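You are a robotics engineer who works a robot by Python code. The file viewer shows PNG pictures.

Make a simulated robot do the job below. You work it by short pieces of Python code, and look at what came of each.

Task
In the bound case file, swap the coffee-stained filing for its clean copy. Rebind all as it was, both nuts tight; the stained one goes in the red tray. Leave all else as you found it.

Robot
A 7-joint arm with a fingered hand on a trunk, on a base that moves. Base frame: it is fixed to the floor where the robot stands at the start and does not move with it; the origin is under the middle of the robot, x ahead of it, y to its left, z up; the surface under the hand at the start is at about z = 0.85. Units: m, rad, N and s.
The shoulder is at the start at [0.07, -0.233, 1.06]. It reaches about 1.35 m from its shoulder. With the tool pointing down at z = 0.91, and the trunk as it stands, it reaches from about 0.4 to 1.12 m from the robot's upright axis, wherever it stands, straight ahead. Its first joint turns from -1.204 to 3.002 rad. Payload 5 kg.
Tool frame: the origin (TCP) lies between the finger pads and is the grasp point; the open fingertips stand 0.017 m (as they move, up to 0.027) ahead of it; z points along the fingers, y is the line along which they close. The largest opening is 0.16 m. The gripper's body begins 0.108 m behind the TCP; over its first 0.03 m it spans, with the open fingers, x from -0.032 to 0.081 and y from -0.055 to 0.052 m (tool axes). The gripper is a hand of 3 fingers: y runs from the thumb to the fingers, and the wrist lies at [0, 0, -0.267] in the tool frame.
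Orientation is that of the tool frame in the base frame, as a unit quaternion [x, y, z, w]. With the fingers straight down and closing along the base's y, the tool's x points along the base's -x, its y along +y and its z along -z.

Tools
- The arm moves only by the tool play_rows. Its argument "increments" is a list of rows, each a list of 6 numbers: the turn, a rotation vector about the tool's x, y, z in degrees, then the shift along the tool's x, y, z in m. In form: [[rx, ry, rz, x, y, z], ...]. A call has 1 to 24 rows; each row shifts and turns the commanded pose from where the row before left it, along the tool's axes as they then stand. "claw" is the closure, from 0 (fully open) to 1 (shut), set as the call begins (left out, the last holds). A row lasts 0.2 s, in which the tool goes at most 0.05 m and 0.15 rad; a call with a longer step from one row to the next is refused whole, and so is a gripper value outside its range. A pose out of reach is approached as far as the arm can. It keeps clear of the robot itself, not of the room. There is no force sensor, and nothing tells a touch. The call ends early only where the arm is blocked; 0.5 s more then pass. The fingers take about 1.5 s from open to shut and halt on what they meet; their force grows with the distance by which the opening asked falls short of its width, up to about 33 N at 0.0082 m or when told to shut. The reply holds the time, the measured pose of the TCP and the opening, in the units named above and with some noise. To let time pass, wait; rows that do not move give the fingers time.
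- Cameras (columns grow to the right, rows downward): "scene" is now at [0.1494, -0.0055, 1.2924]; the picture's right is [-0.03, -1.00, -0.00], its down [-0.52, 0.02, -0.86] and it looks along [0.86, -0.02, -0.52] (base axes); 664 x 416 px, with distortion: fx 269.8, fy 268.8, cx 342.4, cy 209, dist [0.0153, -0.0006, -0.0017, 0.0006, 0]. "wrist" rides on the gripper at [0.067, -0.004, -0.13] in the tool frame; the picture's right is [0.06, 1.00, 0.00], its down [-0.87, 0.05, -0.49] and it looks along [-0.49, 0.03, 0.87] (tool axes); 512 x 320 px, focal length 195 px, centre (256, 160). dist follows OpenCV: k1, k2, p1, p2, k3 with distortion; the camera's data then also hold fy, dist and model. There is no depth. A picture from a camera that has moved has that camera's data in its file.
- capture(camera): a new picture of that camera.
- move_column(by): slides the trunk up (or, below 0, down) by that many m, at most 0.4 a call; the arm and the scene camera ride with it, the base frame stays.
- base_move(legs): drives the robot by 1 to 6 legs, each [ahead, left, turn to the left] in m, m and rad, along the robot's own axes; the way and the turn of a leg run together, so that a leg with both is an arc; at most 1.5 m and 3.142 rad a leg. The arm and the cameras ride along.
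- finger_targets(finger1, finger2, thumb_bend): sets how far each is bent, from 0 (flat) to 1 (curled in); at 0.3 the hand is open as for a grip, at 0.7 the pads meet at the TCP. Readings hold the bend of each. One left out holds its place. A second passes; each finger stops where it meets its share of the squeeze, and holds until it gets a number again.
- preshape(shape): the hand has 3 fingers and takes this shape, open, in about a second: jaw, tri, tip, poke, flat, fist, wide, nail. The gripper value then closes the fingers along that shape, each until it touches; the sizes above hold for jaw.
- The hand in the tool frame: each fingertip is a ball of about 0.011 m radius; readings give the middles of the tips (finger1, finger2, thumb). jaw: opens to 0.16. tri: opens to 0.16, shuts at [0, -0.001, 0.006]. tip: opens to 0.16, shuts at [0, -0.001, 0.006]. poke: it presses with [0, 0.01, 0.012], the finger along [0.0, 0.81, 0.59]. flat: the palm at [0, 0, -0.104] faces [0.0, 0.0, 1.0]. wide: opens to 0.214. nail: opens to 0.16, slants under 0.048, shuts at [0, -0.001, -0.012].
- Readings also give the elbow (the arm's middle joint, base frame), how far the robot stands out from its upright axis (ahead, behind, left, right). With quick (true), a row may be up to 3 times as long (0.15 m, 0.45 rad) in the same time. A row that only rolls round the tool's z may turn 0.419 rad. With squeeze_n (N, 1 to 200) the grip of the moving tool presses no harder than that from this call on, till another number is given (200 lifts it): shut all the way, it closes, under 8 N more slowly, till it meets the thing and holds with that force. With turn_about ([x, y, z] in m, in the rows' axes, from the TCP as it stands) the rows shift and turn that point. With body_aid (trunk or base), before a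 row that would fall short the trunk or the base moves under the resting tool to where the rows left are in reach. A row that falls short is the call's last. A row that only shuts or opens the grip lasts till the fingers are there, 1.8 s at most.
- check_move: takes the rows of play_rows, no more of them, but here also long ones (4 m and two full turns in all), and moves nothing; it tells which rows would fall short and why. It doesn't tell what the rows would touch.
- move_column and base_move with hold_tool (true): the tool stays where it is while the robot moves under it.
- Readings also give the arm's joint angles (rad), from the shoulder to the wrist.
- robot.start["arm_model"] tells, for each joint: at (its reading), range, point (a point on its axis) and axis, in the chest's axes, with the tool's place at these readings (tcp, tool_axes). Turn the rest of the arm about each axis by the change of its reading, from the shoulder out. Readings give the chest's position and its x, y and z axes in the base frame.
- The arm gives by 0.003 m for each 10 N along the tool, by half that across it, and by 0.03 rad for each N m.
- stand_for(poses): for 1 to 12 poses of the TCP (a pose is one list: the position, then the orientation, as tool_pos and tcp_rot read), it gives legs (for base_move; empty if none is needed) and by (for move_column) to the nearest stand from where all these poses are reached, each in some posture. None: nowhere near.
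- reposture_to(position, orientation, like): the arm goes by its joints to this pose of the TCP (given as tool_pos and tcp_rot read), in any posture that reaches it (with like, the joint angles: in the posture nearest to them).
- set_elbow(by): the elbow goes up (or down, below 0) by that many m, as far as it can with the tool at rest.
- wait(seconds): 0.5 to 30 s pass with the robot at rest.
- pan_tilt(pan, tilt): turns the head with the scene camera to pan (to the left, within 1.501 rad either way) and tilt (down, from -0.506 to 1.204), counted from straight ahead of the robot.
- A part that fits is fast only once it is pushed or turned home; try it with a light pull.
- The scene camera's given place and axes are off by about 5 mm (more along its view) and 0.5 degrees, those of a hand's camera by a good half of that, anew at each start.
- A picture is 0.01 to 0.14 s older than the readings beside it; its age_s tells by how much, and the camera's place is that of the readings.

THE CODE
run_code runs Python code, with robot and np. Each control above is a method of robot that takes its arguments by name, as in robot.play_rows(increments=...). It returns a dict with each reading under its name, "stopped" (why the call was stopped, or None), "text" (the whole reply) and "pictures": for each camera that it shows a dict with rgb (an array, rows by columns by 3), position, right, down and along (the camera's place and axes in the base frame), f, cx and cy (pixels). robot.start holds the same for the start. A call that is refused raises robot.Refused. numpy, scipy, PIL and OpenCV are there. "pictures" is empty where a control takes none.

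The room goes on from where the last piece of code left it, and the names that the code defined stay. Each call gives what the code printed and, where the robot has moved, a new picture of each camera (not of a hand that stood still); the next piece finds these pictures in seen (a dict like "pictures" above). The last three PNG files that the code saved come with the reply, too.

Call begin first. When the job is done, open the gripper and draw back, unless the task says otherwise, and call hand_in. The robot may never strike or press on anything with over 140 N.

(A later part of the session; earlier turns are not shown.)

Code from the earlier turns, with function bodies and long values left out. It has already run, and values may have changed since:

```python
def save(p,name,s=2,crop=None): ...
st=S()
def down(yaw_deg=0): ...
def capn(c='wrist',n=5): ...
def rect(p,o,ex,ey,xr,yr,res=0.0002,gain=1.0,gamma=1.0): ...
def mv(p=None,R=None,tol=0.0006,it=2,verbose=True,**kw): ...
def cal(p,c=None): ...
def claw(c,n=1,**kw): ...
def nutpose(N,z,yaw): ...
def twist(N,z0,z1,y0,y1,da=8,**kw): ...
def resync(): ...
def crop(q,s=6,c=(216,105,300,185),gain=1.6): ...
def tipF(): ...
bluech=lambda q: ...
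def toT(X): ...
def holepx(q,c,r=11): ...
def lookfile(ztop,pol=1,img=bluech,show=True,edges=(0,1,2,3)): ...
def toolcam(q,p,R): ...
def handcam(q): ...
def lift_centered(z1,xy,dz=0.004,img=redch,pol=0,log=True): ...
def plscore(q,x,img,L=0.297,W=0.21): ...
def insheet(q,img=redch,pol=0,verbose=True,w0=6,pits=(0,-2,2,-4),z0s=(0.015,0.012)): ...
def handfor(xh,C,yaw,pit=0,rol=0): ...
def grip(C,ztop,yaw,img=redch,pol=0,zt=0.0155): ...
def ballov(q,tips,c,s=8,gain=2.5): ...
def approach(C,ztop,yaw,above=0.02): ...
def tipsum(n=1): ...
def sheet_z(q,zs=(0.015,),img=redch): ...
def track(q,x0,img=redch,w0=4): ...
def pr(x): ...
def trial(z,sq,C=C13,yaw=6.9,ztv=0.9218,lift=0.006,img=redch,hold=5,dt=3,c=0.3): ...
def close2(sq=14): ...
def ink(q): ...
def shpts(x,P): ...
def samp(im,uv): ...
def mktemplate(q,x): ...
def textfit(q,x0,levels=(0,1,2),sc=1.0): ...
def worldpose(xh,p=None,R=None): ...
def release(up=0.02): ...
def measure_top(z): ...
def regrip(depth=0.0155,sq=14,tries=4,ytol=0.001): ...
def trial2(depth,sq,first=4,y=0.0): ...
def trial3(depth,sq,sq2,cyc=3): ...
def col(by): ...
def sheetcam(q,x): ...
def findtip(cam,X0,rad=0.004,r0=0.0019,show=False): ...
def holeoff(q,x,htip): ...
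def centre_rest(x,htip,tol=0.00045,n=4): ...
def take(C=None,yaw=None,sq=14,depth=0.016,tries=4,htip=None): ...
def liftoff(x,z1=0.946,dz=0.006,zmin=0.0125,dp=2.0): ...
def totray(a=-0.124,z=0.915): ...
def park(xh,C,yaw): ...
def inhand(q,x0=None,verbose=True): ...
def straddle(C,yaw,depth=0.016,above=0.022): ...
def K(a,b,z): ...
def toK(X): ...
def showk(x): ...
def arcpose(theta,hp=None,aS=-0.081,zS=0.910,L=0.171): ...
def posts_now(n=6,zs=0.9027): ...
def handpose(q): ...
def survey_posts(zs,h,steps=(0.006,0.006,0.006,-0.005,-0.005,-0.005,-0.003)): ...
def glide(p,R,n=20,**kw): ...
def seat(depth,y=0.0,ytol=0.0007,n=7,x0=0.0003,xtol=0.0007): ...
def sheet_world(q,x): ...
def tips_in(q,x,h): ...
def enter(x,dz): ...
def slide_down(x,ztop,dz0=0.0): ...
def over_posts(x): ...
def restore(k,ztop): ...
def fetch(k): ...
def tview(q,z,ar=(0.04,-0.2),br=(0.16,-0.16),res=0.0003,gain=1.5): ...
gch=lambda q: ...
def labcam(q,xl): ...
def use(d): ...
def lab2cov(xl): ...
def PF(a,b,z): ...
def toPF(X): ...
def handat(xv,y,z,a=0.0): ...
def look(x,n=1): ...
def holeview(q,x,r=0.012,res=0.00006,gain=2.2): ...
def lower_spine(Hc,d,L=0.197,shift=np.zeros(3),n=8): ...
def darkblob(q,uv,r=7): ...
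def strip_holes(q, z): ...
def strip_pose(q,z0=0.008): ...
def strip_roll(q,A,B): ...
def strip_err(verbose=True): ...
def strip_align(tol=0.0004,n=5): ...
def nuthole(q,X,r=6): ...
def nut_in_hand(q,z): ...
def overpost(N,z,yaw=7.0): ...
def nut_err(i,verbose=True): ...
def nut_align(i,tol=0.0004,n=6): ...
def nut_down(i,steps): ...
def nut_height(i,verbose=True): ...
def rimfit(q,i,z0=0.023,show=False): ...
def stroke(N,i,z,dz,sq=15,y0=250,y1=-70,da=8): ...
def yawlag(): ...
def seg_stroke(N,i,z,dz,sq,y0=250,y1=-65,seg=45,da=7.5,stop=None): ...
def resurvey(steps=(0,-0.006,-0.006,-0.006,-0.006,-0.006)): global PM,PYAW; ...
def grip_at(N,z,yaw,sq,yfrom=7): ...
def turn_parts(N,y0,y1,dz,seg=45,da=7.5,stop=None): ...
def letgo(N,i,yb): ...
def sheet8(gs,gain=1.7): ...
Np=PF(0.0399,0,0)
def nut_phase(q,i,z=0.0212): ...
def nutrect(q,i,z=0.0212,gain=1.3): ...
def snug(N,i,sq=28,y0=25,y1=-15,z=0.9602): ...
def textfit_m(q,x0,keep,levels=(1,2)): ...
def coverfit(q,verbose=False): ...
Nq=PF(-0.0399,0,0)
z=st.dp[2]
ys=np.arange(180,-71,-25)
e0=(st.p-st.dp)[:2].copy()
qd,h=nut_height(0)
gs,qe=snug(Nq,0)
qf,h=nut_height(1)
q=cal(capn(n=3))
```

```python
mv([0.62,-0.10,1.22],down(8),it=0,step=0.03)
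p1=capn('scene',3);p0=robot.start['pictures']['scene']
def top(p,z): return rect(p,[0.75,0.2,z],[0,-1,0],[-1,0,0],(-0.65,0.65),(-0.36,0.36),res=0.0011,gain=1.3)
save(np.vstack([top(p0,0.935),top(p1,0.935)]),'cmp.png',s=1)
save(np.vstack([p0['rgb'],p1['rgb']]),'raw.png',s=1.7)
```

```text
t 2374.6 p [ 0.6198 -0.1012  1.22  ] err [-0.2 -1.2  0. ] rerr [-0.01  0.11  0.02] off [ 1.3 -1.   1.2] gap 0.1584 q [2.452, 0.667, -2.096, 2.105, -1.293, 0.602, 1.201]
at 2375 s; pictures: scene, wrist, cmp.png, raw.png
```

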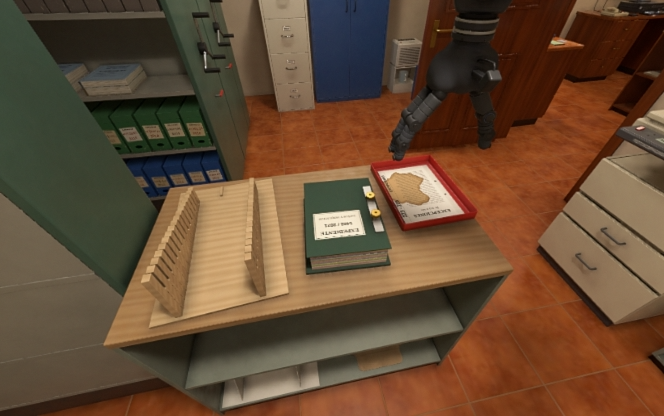

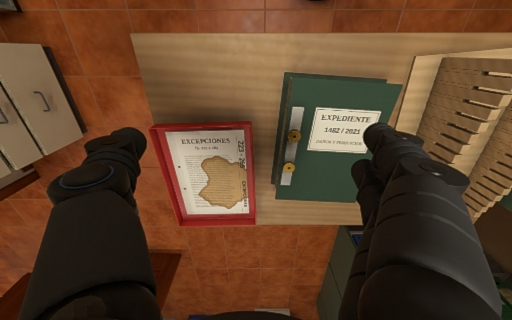

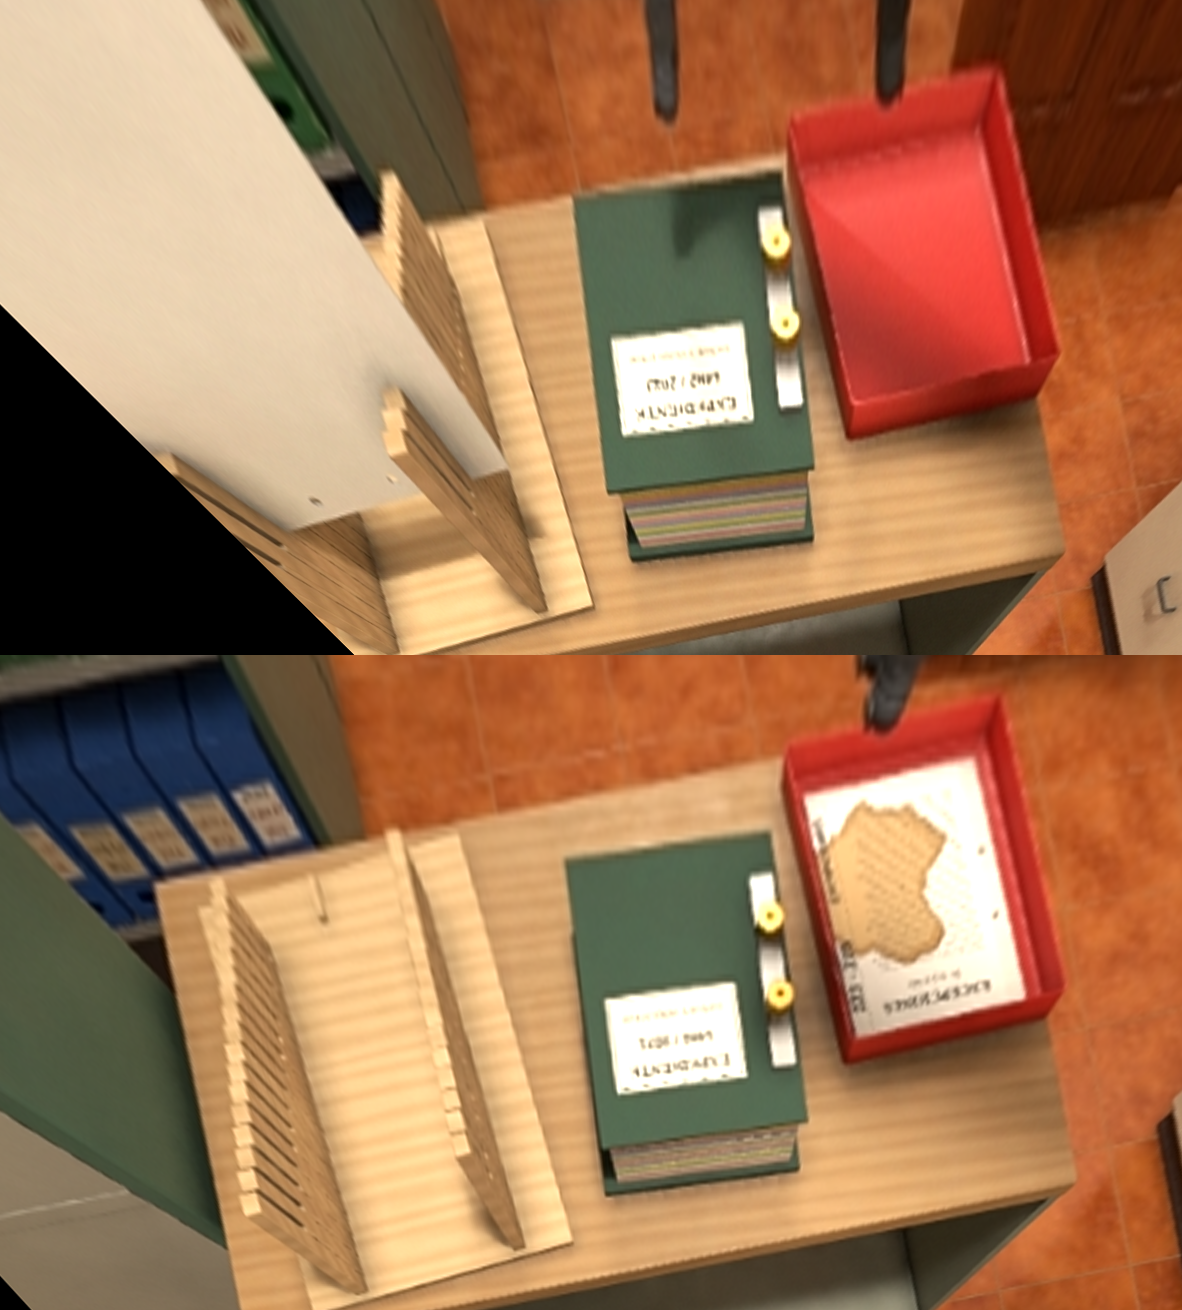

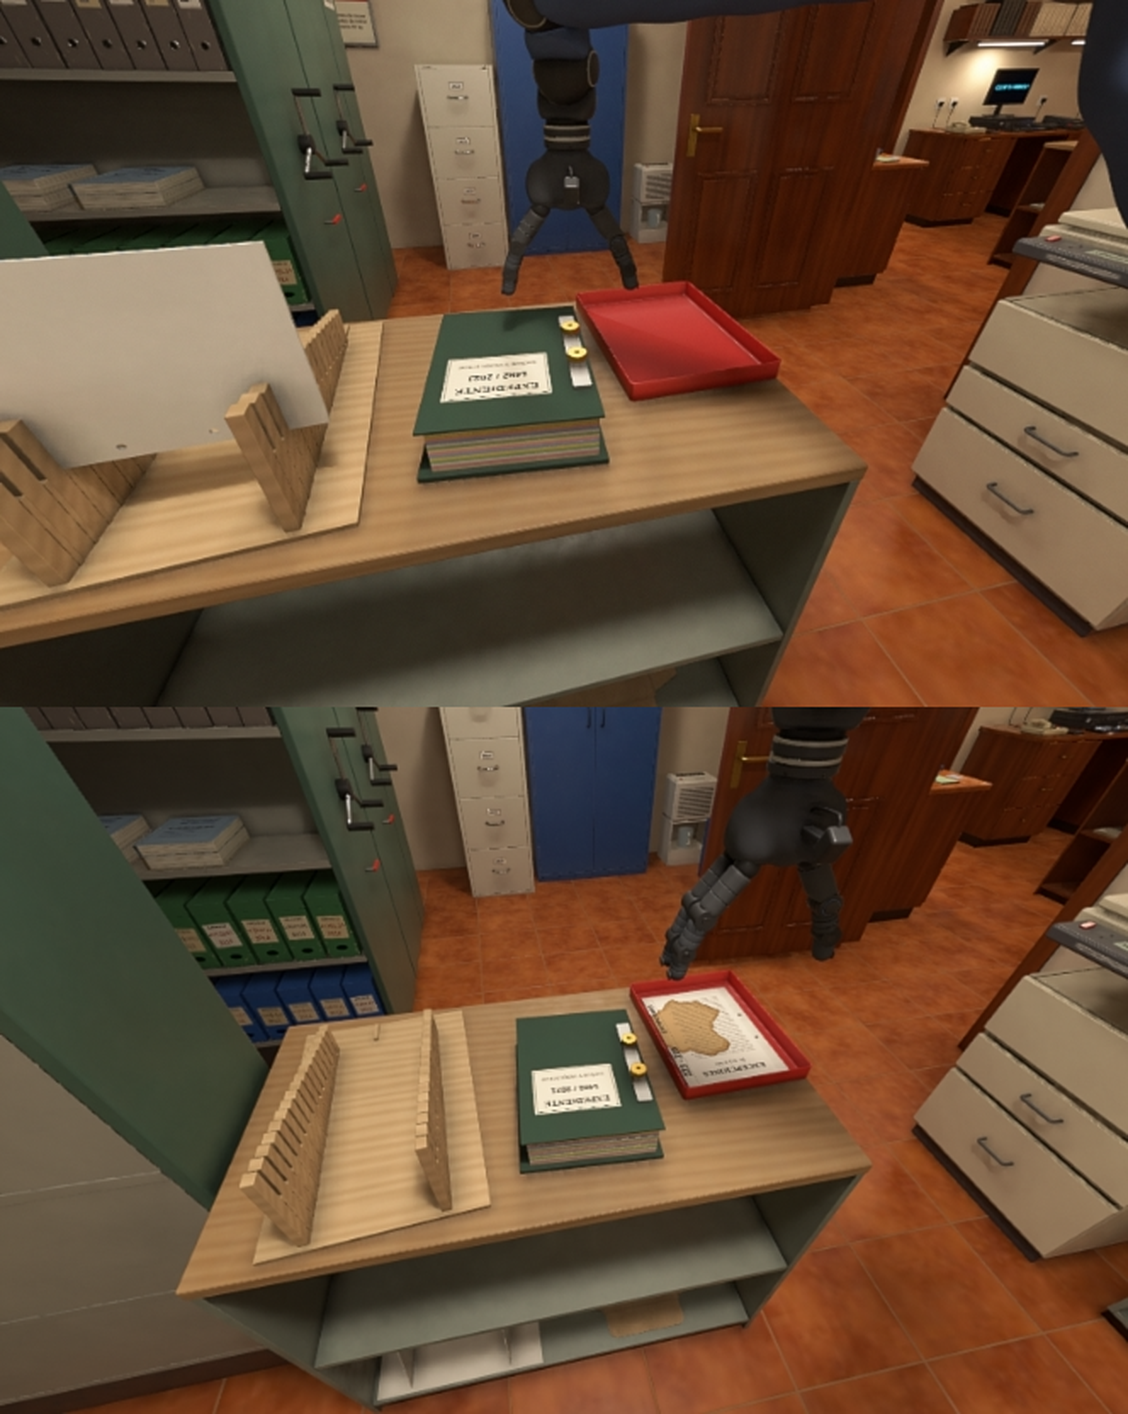

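Request:
hand_in()

```text
Handed in.
```

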